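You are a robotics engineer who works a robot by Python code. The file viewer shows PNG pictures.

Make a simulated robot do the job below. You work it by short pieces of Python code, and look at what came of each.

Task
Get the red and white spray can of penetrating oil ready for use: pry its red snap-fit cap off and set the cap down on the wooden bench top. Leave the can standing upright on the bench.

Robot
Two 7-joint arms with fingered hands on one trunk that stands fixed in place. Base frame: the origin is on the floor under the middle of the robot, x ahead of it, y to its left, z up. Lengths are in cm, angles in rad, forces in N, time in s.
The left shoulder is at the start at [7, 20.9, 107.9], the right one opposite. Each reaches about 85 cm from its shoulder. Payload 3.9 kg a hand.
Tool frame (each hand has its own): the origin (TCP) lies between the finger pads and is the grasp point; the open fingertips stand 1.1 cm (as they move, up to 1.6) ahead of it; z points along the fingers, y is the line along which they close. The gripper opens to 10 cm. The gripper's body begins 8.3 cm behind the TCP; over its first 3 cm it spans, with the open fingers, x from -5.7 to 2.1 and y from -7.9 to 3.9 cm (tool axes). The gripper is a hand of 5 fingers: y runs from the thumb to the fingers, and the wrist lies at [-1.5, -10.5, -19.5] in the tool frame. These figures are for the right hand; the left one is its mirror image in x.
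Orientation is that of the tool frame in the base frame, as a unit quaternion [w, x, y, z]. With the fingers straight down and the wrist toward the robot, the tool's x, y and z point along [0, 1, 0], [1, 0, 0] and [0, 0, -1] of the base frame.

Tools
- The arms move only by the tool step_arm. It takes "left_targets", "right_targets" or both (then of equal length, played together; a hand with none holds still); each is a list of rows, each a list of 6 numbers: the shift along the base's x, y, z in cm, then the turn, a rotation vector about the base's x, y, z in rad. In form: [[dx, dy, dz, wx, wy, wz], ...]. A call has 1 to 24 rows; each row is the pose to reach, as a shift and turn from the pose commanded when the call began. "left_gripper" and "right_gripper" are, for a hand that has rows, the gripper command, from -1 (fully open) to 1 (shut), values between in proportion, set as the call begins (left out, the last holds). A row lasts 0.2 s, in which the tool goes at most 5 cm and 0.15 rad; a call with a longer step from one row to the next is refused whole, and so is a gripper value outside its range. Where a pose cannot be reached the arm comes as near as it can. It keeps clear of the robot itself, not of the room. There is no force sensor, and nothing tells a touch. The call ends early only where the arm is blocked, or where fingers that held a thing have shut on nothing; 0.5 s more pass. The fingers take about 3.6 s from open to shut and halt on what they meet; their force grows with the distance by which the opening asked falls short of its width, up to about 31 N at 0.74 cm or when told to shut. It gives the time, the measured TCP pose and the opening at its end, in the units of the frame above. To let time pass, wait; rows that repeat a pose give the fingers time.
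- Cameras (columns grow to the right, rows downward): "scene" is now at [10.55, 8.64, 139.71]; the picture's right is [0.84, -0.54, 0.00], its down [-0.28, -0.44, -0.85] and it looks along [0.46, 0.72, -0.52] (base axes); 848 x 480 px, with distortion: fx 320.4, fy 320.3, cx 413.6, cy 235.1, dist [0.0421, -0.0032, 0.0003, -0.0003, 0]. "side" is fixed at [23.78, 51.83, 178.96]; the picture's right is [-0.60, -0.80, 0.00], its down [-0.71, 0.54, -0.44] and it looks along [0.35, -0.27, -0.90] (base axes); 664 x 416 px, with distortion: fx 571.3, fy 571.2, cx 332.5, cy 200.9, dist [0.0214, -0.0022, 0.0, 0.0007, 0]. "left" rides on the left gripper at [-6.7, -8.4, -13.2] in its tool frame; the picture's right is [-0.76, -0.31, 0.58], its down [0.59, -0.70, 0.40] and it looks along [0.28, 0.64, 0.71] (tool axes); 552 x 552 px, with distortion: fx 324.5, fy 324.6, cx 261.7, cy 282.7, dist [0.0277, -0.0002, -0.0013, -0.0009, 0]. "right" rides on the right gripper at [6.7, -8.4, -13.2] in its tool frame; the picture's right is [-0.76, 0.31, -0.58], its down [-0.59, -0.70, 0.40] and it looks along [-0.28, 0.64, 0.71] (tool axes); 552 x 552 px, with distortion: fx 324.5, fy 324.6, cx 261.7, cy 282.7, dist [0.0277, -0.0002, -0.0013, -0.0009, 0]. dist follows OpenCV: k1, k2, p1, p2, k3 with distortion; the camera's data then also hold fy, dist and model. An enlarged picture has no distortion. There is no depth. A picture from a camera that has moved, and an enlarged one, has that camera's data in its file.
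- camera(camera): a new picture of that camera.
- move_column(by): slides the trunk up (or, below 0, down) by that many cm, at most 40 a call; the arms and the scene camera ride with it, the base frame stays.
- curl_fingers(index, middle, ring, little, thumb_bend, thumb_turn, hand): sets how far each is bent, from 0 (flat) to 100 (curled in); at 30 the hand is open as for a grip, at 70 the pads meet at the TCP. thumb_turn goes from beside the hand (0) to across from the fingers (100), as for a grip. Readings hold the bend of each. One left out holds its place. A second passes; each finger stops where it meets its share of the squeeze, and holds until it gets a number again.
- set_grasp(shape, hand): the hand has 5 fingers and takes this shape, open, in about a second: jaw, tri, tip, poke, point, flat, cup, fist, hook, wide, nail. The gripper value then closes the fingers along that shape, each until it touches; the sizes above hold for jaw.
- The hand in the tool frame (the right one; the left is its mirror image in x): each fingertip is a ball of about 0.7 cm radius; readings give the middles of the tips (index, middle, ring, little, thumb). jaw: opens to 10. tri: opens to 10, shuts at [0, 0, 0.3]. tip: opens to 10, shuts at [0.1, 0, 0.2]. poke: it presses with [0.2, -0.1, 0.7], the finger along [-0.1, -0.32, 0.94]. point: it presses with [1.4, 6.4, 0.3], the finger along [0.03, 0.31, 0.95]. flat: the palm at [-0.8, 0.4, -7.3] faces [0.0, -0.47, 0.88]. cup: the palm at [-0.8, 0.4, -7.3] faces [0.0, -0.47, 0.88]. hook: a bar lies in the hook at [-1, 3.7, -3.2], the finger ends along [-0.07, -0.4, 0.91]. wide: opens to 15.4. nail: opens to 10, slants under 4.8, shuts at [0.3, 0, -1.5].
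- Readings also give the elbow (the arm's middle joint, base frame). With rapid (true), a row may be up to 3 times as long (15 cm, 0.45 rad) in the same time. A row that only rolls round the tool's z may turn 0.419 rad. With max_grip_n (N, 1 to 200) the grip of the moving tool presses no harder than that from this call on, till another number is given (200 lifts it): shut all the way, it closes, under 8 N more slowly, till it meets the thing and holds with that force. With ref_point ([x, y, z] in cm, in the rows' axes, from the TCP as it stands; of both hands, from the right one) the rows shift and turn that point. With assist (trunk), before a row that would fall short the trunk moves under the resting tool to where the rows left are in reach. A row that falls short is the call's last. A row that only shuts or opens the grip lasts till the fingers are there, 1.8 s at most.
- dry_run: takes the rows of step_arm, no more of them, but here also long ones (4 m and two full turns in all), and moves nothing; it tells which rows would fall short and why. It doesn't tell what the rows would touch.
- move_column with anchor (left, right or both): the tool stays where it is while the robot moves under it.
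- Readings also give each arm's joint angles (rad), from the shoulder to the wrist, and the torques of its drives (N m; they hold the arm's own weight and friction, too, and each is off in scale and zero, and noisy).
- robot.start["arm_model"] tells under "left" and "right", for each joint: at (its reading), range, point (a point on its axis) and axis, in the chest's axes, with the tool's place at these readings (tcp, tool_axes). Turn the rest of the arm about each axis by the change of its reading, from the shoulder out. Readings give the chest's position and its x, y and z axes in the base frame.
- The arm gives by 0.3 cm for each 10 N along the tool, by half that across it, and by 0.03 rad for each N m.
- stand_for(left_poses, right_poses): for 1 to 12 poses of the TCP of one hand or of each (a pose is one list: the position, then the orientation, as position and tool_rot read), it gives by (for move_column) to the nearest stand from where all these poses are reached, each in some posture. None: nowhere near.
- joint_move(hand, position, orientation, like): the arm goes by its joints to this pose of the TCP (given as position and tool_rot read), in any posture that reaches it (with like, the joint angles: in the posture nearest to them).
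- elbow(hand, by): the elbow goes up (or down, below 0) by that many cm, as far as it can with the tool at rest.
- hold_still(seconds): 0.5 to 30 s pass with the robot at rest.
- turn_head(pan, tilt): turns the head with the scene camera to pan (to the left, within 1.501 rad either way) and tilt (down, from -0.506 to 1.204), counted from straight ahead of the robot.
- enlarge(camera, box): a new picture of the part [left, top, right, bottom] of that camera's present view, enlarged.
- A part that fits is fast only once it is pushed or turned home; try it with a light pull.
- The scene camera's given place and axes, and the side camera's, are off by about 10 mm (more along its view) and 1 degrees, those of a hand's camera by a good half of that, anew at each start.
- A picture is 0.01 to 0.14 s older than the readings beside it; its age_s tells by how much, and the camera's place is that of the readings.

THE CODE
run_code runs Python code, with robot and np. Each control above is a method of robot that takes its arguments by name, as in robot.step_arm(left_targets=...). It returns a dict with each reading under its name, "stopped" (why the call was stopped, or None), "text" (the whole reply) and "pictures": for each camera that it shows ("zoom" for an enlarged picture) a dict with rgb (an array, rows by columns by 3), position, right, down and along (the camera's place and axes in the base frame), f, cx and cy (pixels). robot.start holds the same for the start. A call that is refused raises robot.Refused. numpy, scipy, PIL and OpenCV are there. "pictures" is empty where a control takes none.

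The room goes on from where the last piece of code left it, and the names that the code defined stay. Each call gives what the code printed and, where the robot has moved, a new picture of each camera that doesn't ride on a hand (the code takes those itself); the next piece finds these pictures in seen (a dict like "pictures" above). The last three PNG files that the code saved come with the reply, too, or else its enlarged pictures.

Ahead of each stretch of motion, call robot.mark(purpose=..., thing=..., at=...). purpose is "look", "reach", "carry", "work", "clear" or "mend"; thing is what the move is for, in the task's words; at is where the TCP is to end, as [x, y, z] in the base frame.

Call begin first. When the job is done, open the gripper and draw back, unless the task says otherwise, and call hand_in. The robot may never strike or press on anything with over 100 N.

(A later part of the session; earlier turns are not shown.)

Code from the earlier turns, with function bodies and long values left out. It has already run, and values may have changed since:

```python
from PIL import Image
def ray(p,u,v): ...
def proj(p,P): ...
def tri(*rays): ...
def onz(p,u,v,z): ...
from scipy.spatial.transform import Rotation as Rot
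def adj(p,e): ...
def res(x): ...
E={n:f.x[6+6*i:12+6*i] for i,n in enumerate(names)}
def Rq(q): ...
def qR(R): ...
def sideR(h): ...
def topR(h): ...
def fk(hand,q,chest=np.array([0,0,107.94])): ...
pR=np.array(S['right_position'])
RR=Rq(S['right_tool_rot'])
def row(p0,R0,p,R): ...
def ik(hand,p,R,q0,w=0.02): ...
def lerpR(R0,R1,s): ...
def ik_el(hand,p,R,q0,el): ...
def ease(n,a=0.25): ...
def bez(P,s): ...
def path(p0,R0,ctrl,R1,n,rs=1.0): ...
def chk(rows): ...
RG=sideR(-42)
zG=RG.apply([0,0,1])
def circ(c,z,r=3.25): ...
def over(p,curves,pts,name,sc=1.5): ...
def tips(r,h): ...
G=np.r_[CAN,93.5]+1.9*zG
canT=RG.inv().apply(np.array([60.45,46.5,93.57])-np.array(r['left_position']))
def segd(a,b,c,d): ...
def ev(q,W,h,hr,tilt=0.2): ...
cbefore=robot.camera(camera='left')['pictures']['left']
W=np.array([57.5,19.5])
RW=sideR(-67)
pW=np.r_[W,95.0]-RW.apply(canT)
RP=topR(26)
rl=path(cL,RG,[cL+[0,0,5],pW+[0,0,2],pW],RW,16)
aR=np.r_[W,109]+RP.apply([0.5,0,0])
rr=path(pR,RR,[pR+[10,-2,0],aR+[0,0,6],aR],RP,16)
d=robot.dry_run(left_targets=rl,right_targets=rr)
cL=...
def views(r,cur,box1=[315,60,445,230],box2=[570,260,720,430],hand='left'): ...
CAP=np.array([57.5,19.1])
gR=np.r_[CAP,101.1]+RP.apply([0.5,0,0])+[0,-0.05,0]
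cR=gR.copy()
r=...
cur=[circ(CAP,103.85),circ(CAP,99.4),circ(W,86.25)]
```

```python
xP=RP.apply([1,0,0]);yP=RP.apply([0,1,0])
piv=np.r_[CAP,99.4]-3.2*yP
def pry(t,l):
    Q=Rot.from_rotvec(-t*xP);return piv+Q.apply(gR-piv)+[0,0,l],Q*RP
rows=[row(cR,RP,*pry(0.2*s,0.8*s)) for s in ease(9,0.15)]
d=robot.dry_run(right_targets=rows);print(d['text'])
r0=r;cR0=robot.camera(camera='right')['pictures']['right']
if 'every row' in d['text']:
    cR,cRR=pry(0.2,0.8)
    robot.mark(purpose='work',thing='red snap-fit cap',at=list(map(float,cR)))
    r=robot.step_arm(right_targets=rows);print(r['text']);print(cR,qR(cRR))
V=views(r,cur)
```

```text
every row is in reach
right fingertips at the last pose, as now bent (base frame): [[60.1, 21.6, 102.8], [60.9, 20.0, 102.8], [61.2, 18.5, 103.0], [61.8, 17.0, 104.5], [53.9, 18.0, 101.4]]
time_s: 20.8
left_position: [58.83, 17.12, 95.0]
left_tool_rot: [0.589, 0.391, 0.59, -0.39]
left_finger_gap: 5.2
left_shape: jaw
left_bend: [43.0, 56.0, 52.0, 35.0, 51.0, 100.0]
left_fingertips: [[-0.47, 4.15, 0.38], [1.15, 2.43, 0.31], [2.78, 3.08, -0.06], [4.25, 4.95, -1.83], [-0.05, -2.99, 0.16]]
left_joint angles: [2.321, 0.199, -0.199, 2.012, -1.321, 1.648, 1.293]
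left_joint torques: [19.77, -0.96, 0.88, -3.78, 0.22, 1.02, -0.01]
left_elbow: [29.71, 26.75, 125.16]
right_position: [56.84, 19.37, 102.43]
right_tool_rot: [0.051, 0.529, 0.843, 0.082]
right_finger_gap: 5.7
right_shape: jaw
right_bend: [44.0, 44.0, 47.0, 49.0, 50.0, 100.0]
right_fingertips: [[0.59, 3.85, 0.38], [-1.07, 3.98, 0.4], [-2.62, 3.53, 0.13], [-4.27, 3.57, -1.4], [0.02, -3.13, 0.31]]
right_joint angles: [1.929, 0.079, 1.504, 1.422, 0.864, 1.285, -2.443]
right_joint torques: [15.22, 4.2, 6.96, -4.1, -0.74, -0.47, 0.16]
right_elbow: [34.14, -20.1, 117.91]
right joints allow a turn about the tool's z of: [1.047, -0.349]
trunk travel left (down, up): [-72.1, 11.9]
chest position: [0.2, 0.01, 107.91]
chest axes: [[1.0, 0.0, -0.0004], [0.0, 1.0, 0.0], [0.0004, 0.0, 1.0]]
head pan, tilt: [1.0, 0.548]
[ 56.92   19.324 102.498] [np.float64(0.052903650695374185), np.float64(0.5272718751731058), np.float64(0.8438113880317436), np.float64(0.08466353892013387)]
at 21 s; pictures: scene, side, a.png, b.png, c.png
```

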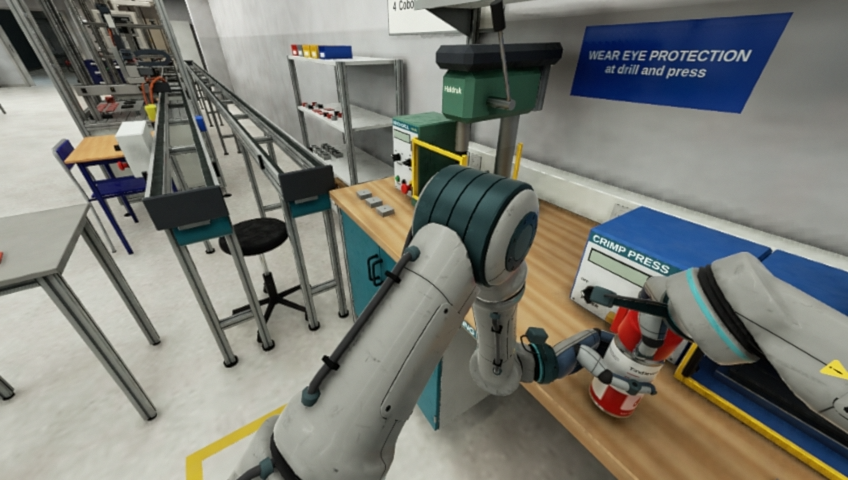

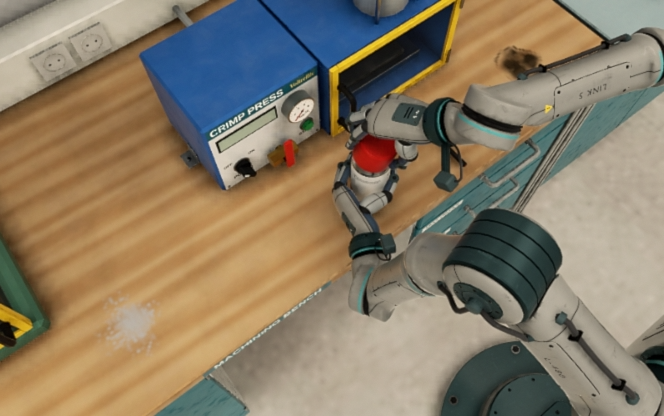

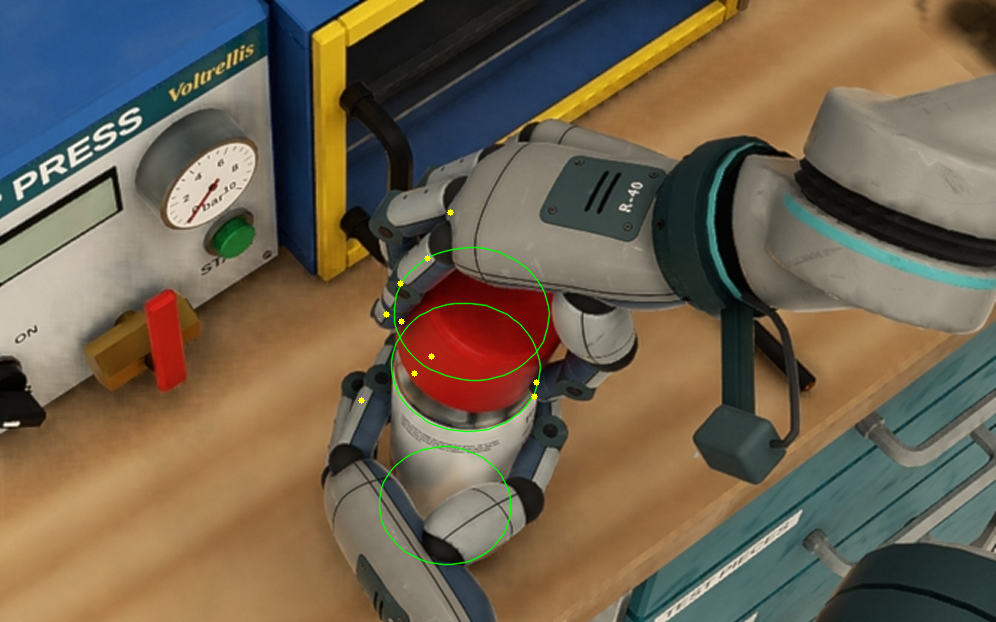

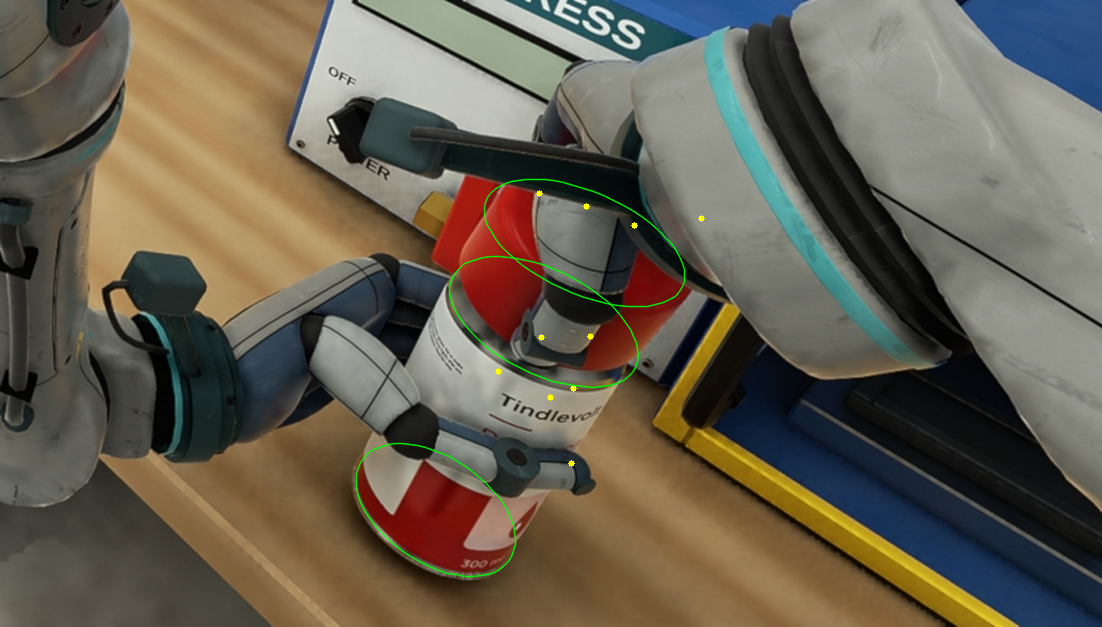

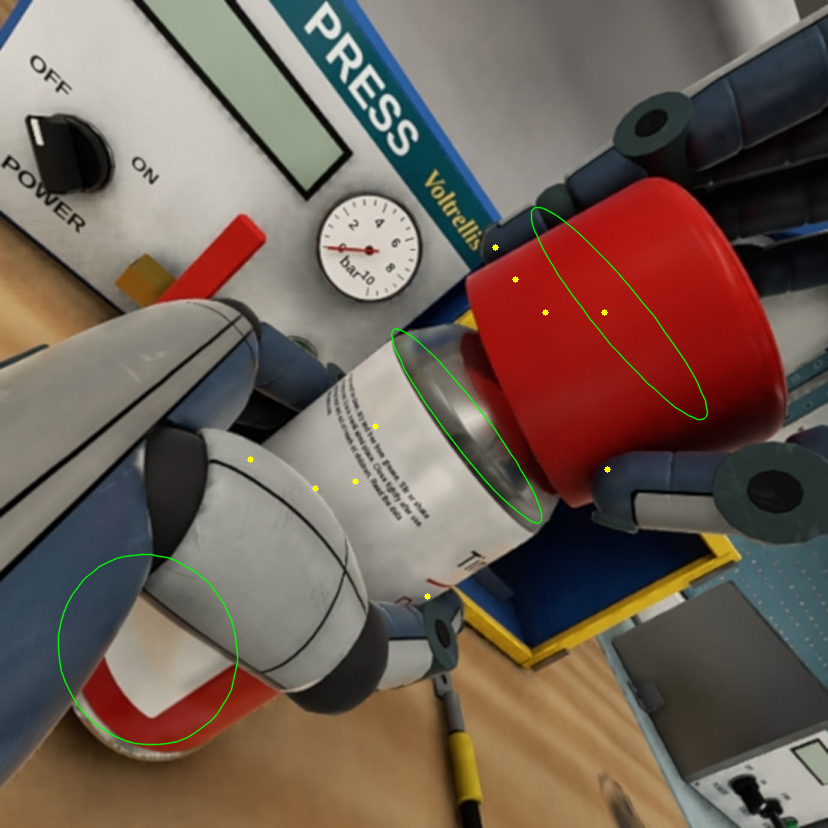

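```python
up=gR+[0,0,6.0]
robot.mark(purpose='work',thing='red snap-fit cap',at=list(map(float,up)))
r=robot.step_arm(right_targets=path(cR,cRR,[up],RP,6));cR=up.copy();print(r['text'])
cur=[circ(CAP,103.85+6),circ(CAP,99.4+6),circ(CAP,99.4),circ(W,86.25)]
V=views(r,cur,box2=[570,230,730,430])
cR1=robot.camera(camera='right')['pictures']['right']
Image.fromarray(np.hstack([cR0['rgb'],cR1['rgb']])).save('a.png')
Image.fromarray(np.hstack([cbefore['rgb'],V[2]['rgb']])).save('c.png')
```

```text
time_s: 22.5
left_position: [58.83, 17.13, 95.0]
left_tool_rot: [0.589, 0.391, 0.59, -0.39]
left_finger_gap: 5.2
left_shape: jaw
left_bend: [43.0, 56.0, 53.0, 35.0, 51.0, 100.0]
left_fingertips: [[-0.47, 4.15, 0.38], [1.15, 2.43, 0.31], [2.73, 2.81, -0.06], [4.25, 4.95, -1.83], [-0.05, -2.99, 0.16]]
left_joint angles: [2.321, 0.199, -0.199, 2.012, -1.321, 1.648, 1.293]
left_joint torques: [19.74, -0.98, 0.87, -3.83, 0.2, 1.04, 0.0]
left_elbow: [29.71, 26.75, 125.16]
right_position: [57.16, 19.47, 107.03]
right_tool_rot: [0.002, 0.531, 0.848, 0.0]
right_finger_gap: 5.7
right_shape: jaw
right_bend: [44.0, 44.0, 47.0, 49.0, 50.0, 100.0]
right_fingertips: [[0.59, 3.85, 0.38], [-1.07, 3.98, 0.4], [-2.62, 3.53, 0.13], [-4.27, 3.57, -1.4], [0.02, -3.13, 0.31]]
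right_joint angles: [2.007, -0.079, 1.55, 1.059, 1.121, 1.478, -2.817]
right_joint torques: [15.46, 5.97, 5.31, -3.35, -0.65, -0.66, 0.2]
right_elbow: [32.52, -15.74, 120.02]
right joints allow a turn about the tool's z of: [0.524, -0.175]
trunk travel left (down, up): [-72.1, 11.9]
chest position: [0.19, 0.02, 107.9]
chest axes: [[1.0, 0.0, -0.0003], [0.0, 1.0, -0.0001], [0.0003, 0.0001, 1.0]]
head pan, tilt: [1.0, 0.548]
at 22 s; pictures: scene, side, b.png, a.png, c.png
```

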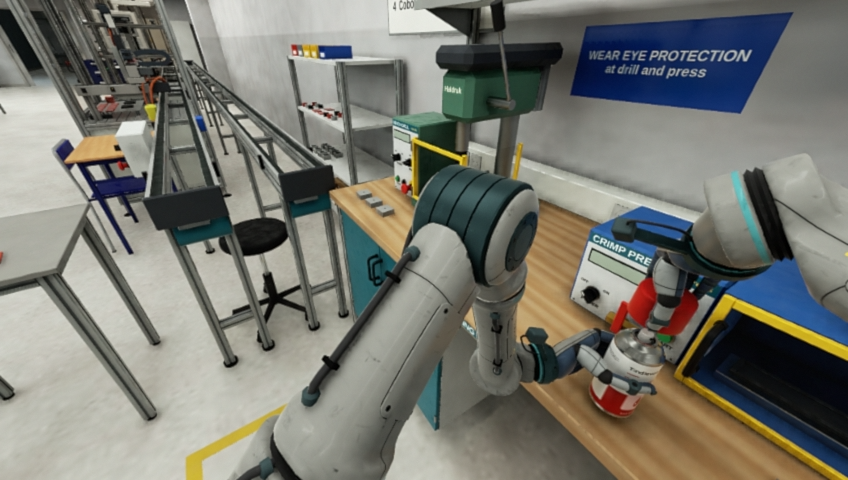

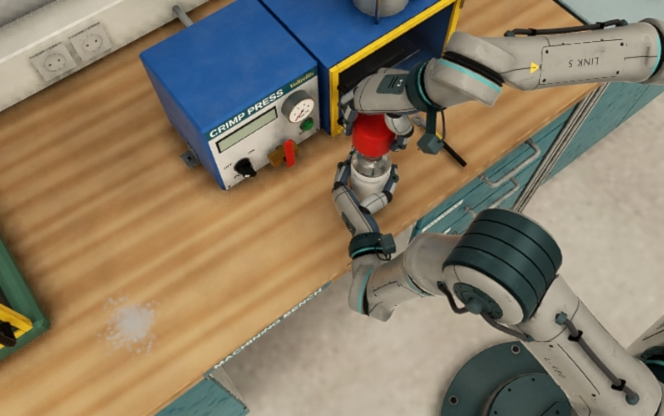

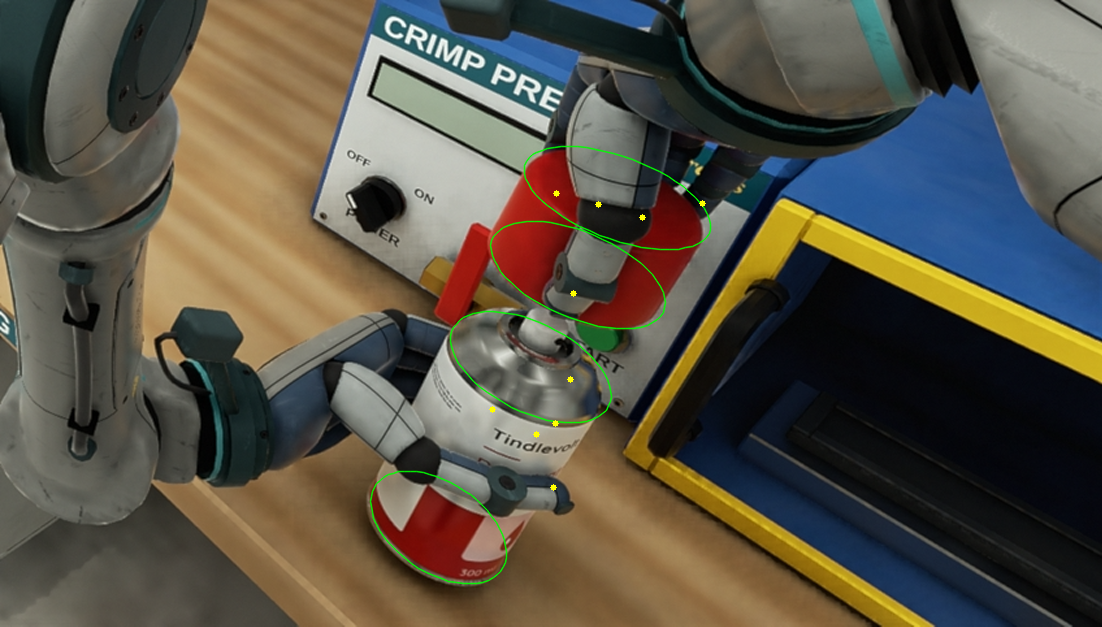

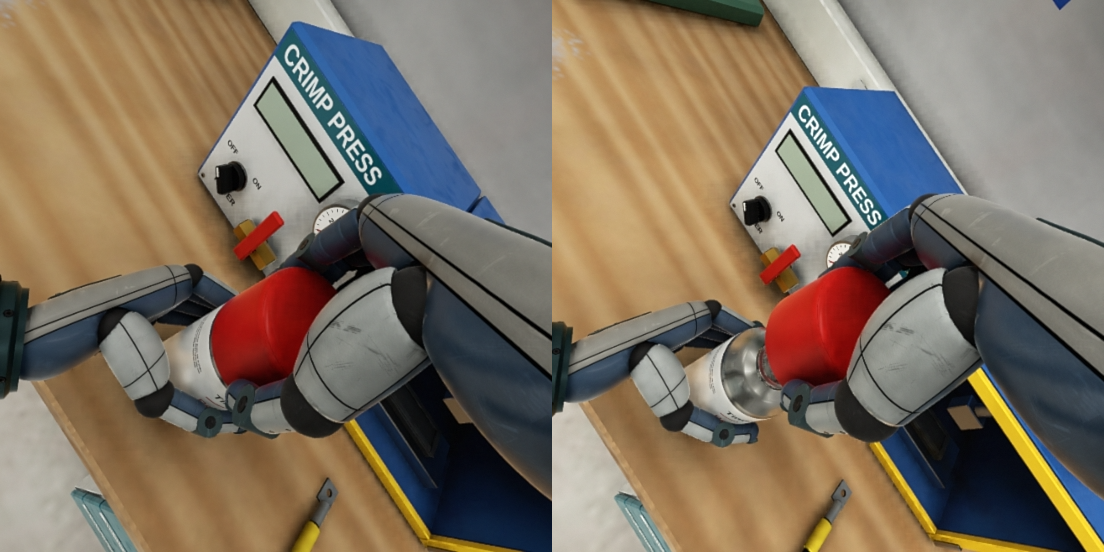

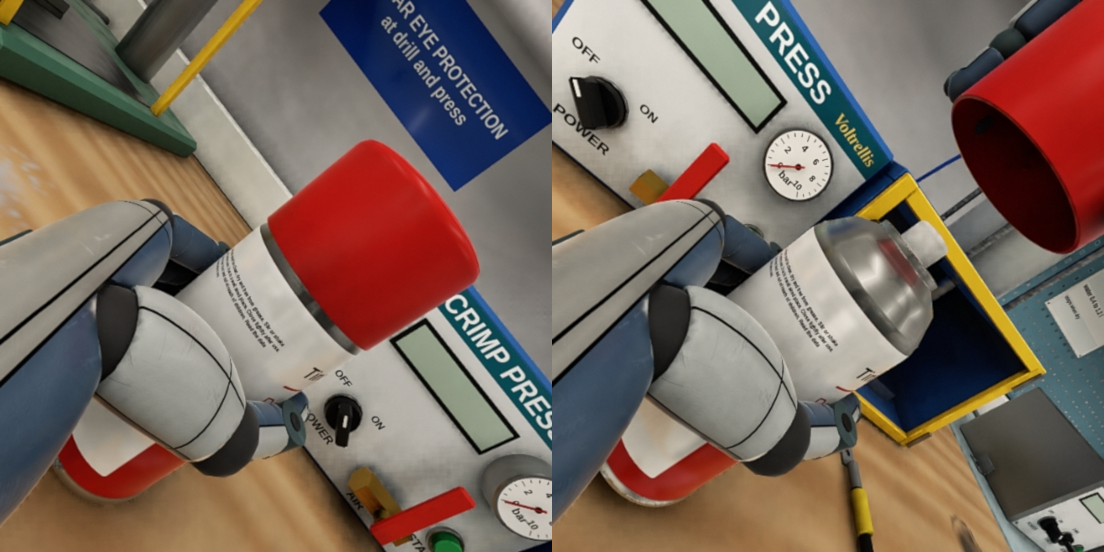

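```python
G2=G+[0,0,-0.12]
rl=path(cL,RW,[cL+[1,12,0],G2+[0,0,4.5],G2],RG,19)
dn=np.array([58.0,18.5,86.5])
rr=[[0]*6]*6+path(cR,RP,[dn+[0,0,5],dn],RP,13)
print(chk(rl),chk(rr));print(np.c_[np.array(rl)[:,:3],np.array(rr)[:,:3]])
d=robot.dry_run(left_targets=rl,right_targets=rr);print(d['text'])
if 'every row' in d['text']:
    robot.mark(purpose='carry',thing='red snap-fit cap and spray can',at=list(map(float,dn)))
    r=robot.step_arm(left_targets=rl,right_targets=rr);print(r['text']);cL=G2.copy();cR=dn.copy()
    C2=dn[:2]+CAP-gR[:2]
    cur=[circ(C2,84.8),circ(C2,89.3),circ([60.45,46.5],84.8),circ([60.45,46.5],97.8)]
    V=views(r,cur,box1=[170,130,430,320],box2=[550,340,690,450])
```

```text
(np.float64(2.71853820956743), 0.030619811438497156) (np.float64(2.761435253362882), 0.0)
[[  0.022   0.267   0.      0.      0.      0.   ]
 [  0.093   1.074   0.007   0.      0.      0.   ]
 [  0.219   2.441   0.035   0.      0.      0.   ]
 [  0.414   4.392   0.104   0.      0.      0.   ]
 [  0.687   6.919   0.229   0.      0.      0.   ]
 [  1.      9.615   0.39    0.      0.      0.   ]
 [  1.329  12.279   0.559   0.023  -0.031  -0.49 ]
 [  1.664  14.87    0.715   0.088  -0.122  -1.927]
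 [  1.998  17.347   0.836   0.19   -0.264  -4.217]
 [  2.321  19.667   0.902   0.308  -0.428  -6.971]
 [  2.625  21.789   0.89    0.412  -0.572  -9.53 ]
 [  2.901  23.671   0.78    0.501  -0.696 -11.866]
 [  3.141  25.272   0.55    0.574  -0.798 -13.979]
 [  3.336  26.549   0.18    0.633  -0.88  -15.868]
 [  3.471  27.418  -0.317   0.677  -0.94  -17.535]
 [  3.539  27.851  -0.817   0.705  -0.979 -18.966]
 [  3.565  28.016  -1.24    0.716  -0.995 -19.927]
 [  3.572  28.055  -1.521   0.719  -0.999 -20.44 ]
 [  3.572  28.058  -1.62    0.719  -0.999 -20.6  ]]
every row is in reach
left fingertips at the last pose, as now bent (base frame): [[65.4, 47.9, 93.9], [64.2, 46.6, 92.3], [64.3, 47.2, 90.6], [64.2, 50.1, 89.1], [60.5, 42.7, 93.4]]
right fingertips at the last pose, as now bent (base frame): [[61.2, 20.8, 86.0], [62.0, 19.3, 86.0], [62.4, 17.7, 86.3], [63.1, 16.3, 87.8], [55.0, 17.1, 86.1]]
time_s: 26.9
left_position: [62.3, 45.12, 93.57]
left_tool_rot: [0.661, 0.257, 0.659, -0.253]
left_finger_gap: 5.2
left_shape: jaw
left_bend: [43.0, 56.0, 51.0, 35.0, 51.0, 100.0]
left_fingertips: [[-0.57, 4.07, 0.38], [1.15, 2.43, 0.31], [2.68, 3.05, 0.02], [4.25, 4.95, -1.83], [-0.04, -3.04, 0.2]]
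left_joint angles: [2.173, 0.478, -0.497, 1.616, -1.232, 1.581, 1.553]
left_joint torques: [18.37, -3.81, -0.28, -4.11, 0.24, 0.73, -0.04]
left_elbow: [29.07, 35.22, 119.84]
right_position: [57.99, 18.71, 86.68]
right_tool_rot: [0.0, 0.531, 0.847, -0.002]
right_finger_gap: 5.69
right_shape: jaw
right_bend: [44.0, 43.0, 47.0, 49.0, 50.0, 100.0]
right_fingertips: [[0.62, 4.01, 0.35], [-1.07, 3.98, 0.4], [-2.62, 3.53, 0.13], [-4.27, 3.57, -1.4], [0.02, -3.13, 0.31]]
right_joint angles: [1.686, -0.002, 1.375, 1.265, 0.887, 1.18, -2.48]
right_joint torques: [14.32, 2.42, 4.73, -2.29, -0.44, -0.29, 0.14]
right_elbow: [35.56, -17.87, 110.9]
left joints allow a turn about the tool's z of: [1.571, -0.873]
right joints allow a turn about the tool's z of: [0.873, -0.349]
trunk travel left (down, up): [-72.1, 11.9]
chest position: [-0.05, 0.04, 107.95]
chest axes: [[1.0, 0.0001, 0.0006], [-0.0001, 1.0, -0.0002], [-0.0006, 0.0002, 1.0]]
head pan, tilt: [1.0, 0.548]
at 27 s; pictures: scene, side, a.png, b.png, c.png
```

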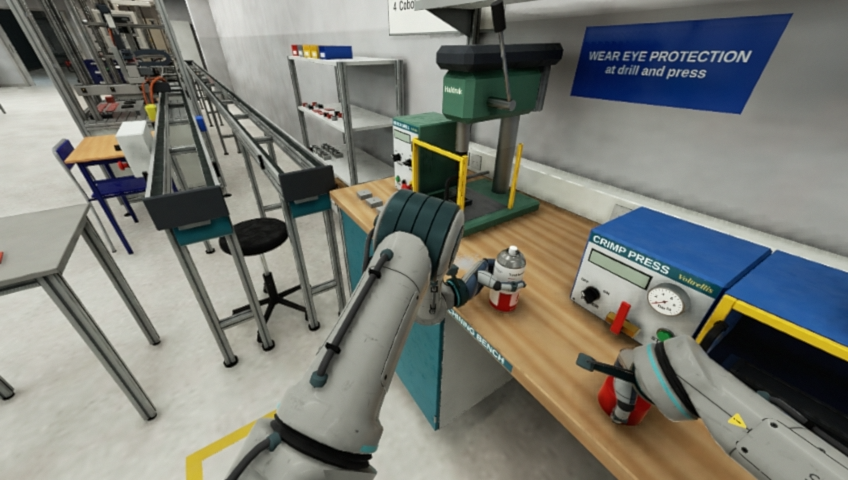

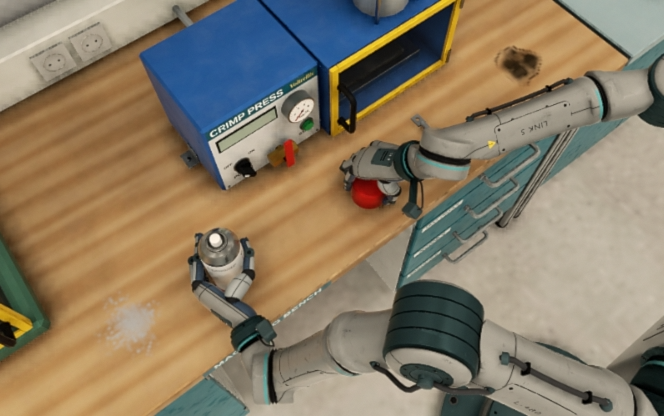

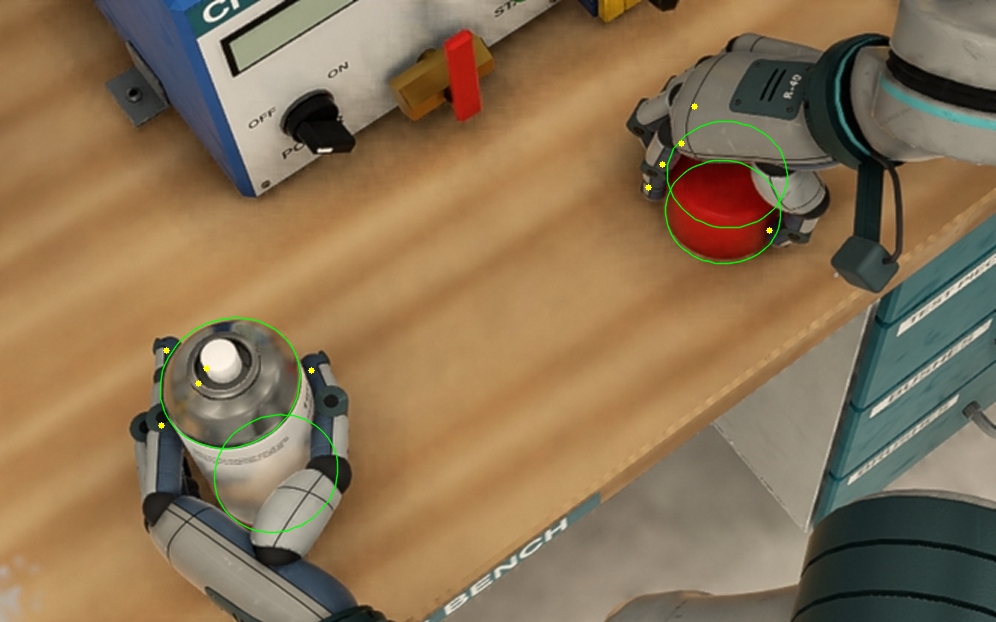

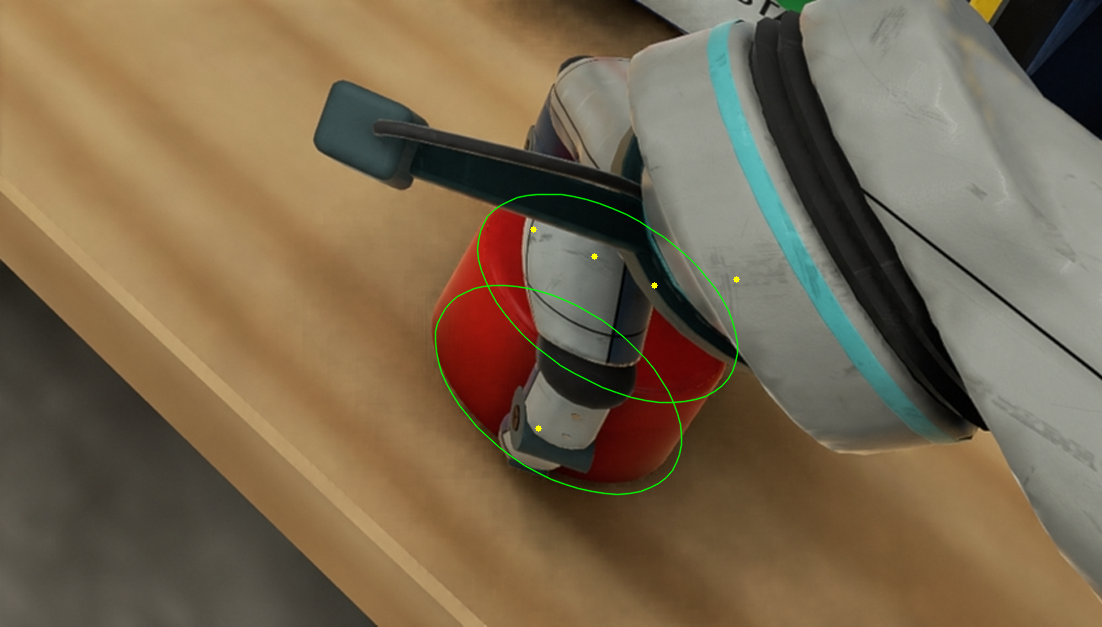

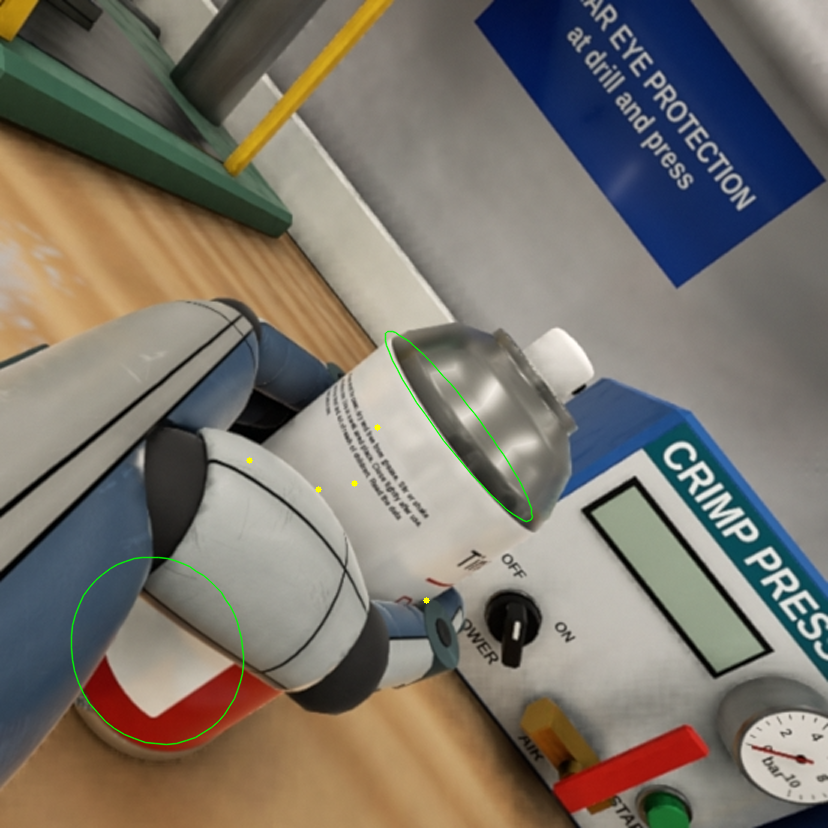

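```python
endL=G2-15*zG+[0,0,4];endR=dn+[-5,-4,18]
robot.mark(purpose='clear',thing='red snap-fit cap and spray can',at=list(map(float,endR)))
r=robot.step_arm(left_targets=[[0]*6],right_targets=[[0]*6],left_gripper=-1,right_gripper=-1);print(r['text'])
V=views(r,cur,box1=[170,130,430,320],box2=[460,230,690,450])
rl=path(cL,RG,[G2-10*zG,endL],RG,9);rr=path(cR,RP,[dn+[0,0,13],endR],RP,9)
print(chk(rl),chk(rr));print(robot.dry_run(left_targets=rl,right_targets=rr)['text'])
```

```text
time_s: 28.2
left_position: [62.35, 45.07, 93.56]
left_tool_rot: [0.66, 0.256, 0.66, -0.254]
left_finger_gap: 9.96
left_shape: jaw
left_bend: [31.0, 30.0, 30.0, 30.0, 28.0, 98.0]
left_fingertips: [[-0.59, 5.63, -0.14], [1.16, 5.65, 0.34], [2.84, 5.72, 0.13], [4.24, 5.34, -2.06], [0.06, -5.81, 0.29]]
left_joint angles: [2.176, 0.476, -0.499, 1.618, -1.232, 1.578, 1.557]
left_joint torques: [17.35, -3.34, -0.4, -4.23, 0.28, 0.68, -0.11]
left_elbow: [28.83, 35.4, 119.63]
right_position: [57.87, 18.58, 86.38]
right_tool_rot: [0.0, 0.531, 0.847, 0.0]
right_finger_gap: 10.01
right_shape: jaw
right_bend: [30.0, 30.0, 30.0, 31.0, 26.0, 98.0]
right_fingertips: [[0.56, 5.64, 0.03], [-1.17, 5.74, 0.38], [-2.7, 5.68, 0.08], [-4.33, 5.27, -2.13], [0.04, -5.75, 0.32]]
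right_joint angles: [1.682, 0.003, 1.375, 1.272, 0.881, 1.176, -2.473]
right_joint torques: [17.02, 2.54, 6.68, -2.31, -0.56, -0.43, 0.1]
right_elbow: [35.4, -17.94, 110.42]
left joints allow a turn about the tool's z of: [1.571, -0.873]
right joints allow a turn about the tool's z of: [0.873, -0.349]
trunk travel left (down, up): [-72.1, 11.9]
chest position: [0.04, 0.07, 107.92]
chest axes: [[1.0, 0.0, 0.0], [0.0, 1.0, 0.0], [0.0, 0.0, 1.0]]
head pan, tilt: [1.0, 0.548]
(np.float64(2.633608080650184), 0.0) (np.float64(3.3418254414592035), 0.0)
every row is in reach
left fingertips at the last pose, as now bent (base frame): [[54.8, 59.3, 98.0], [55.3, 59.1, 96.3], [55.1, 59.3, 94.6], [53.2, 60.5, 93.1], [47.5, 50.6, 97.4]]
right fingertips at the last pose, as now bent (base frame): [[57.7, 17.5, 104.4], [58.6, 16.1, 104.0], [59.3, 14.6, 104.3], [59.6, 13.0, 106.5], [47.7, 12.0, 104.1]]
at 28 s; pictures: scene, side, a.png, b.png, c.png
```

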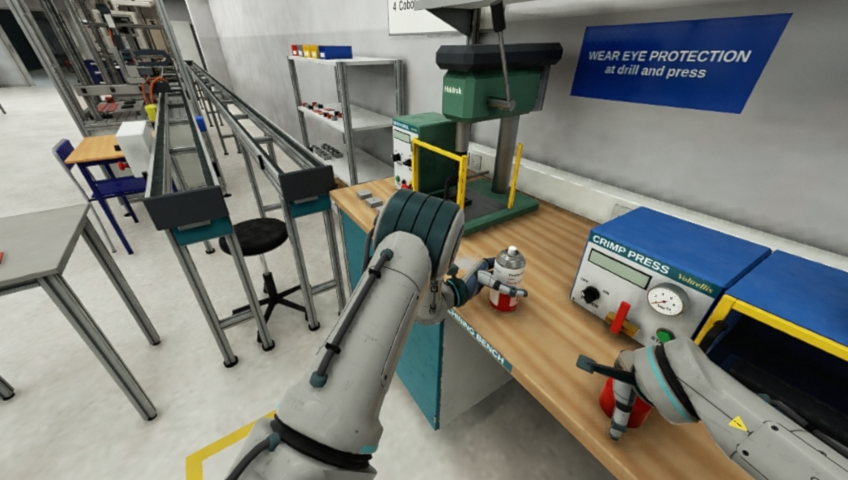

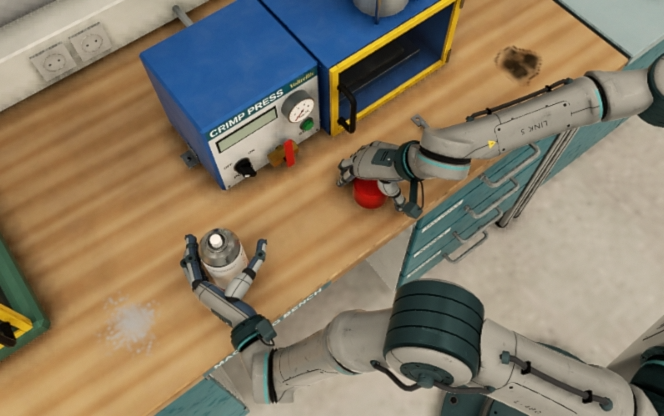

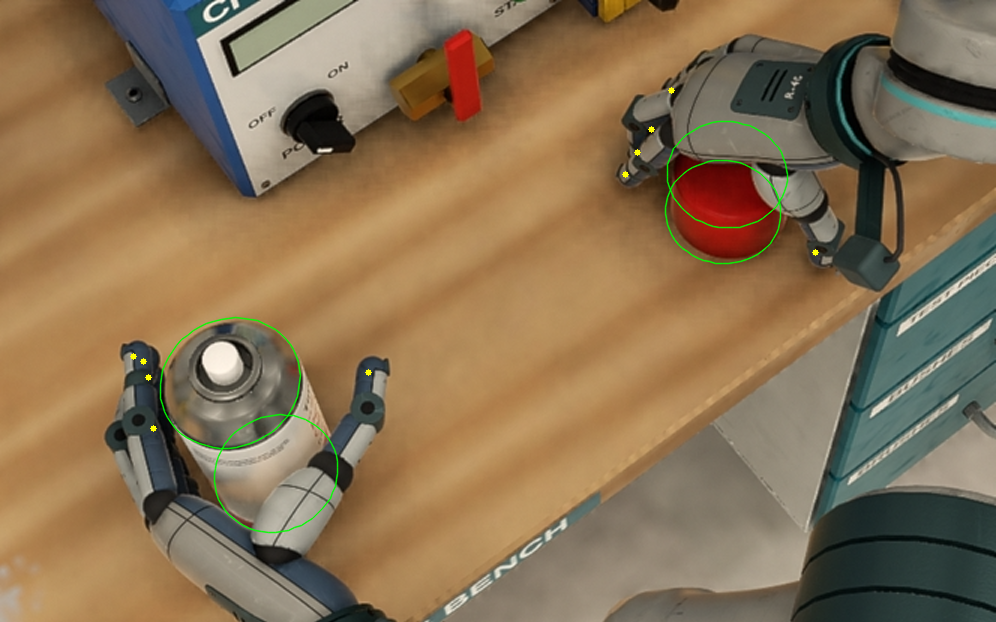

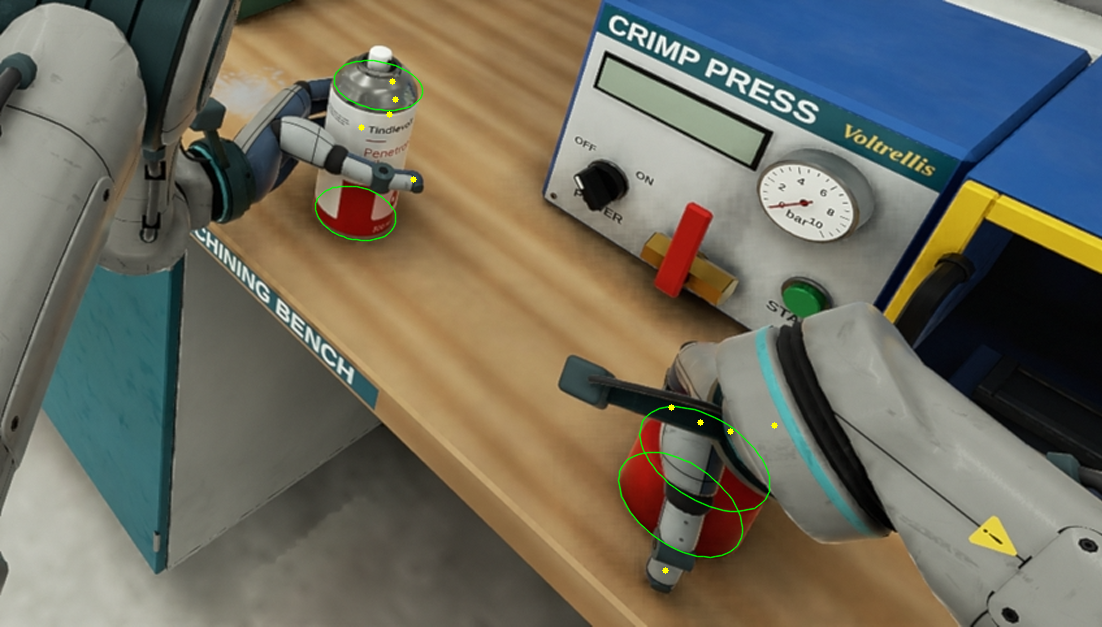

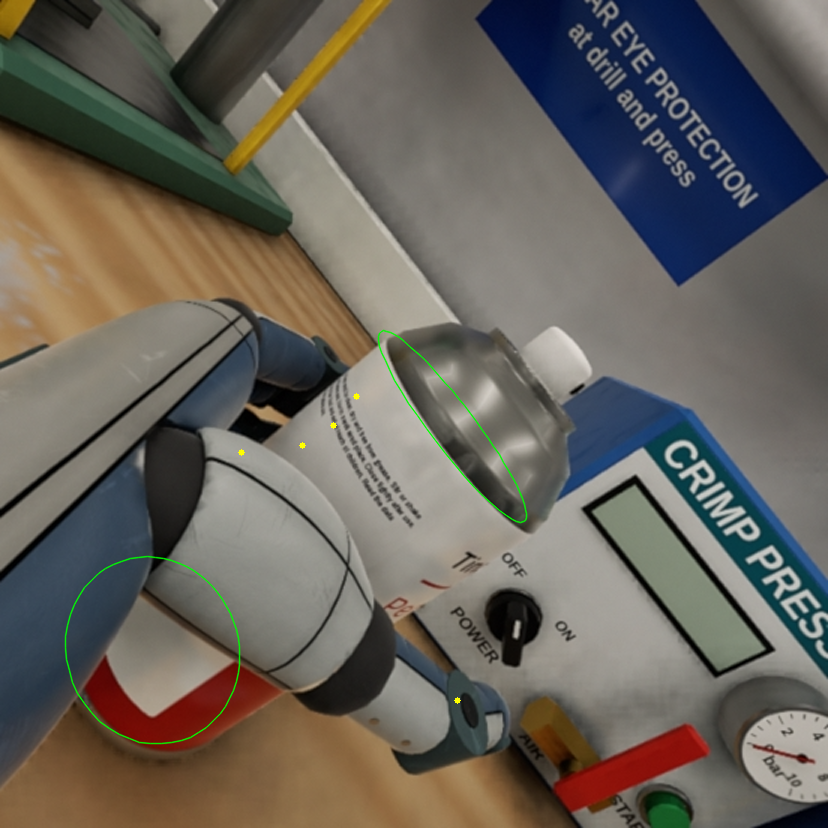

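```python
r=robot.step_arm(left_targets=rl,right_targets=rr);print(r['stopped'],r['left_position'],r['right_position'])
robot.enlarge(camera='side',box=[170,90,480,320]);robot.enlarge(camera='scene',box=[460,220,720,450])
```

```text
None [51.12, 54.99, 97.45] [53.0, 14.49, 104.63]
at 30 s; pictures: scene, side, 075_zoom.png, 076_zoom.png
```

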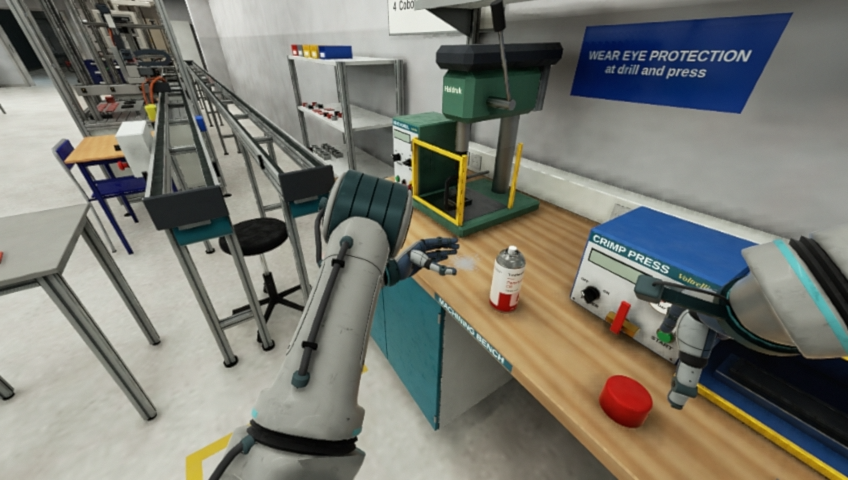

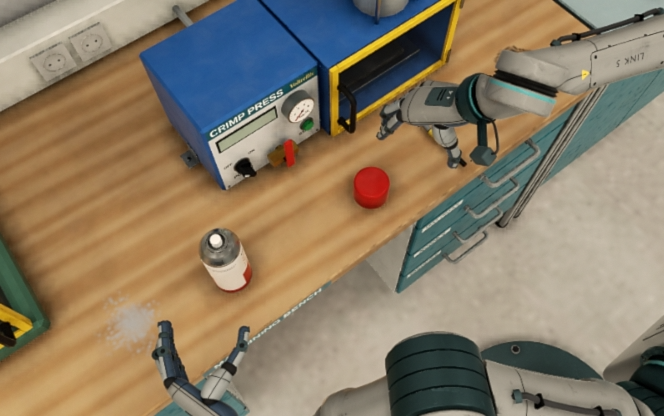

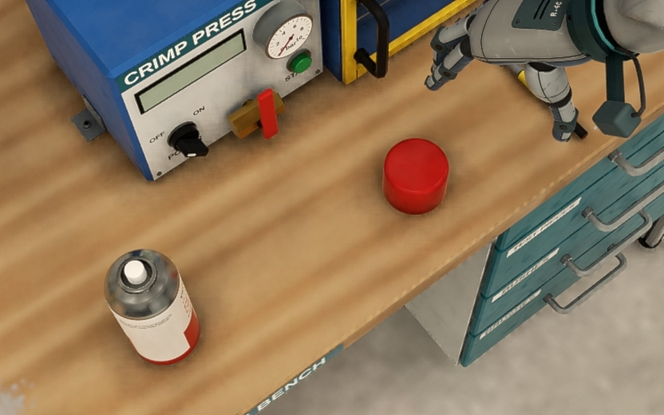

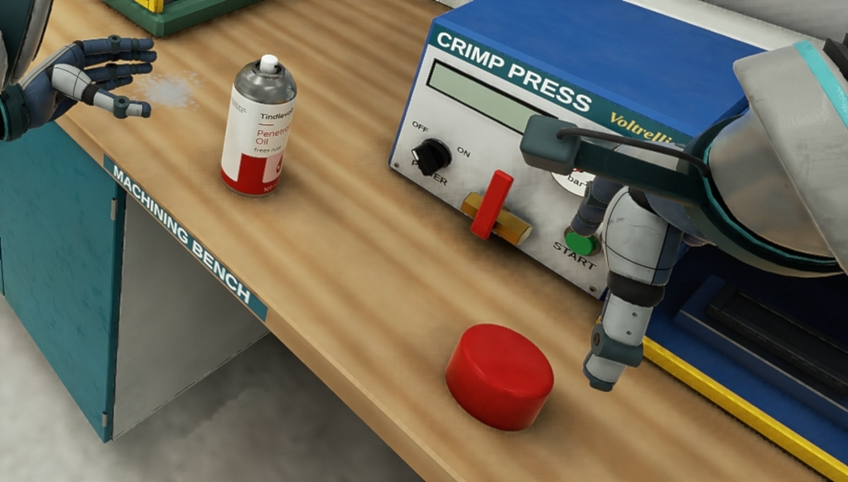

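Request:
hand_in()

```text
Handed in.
```

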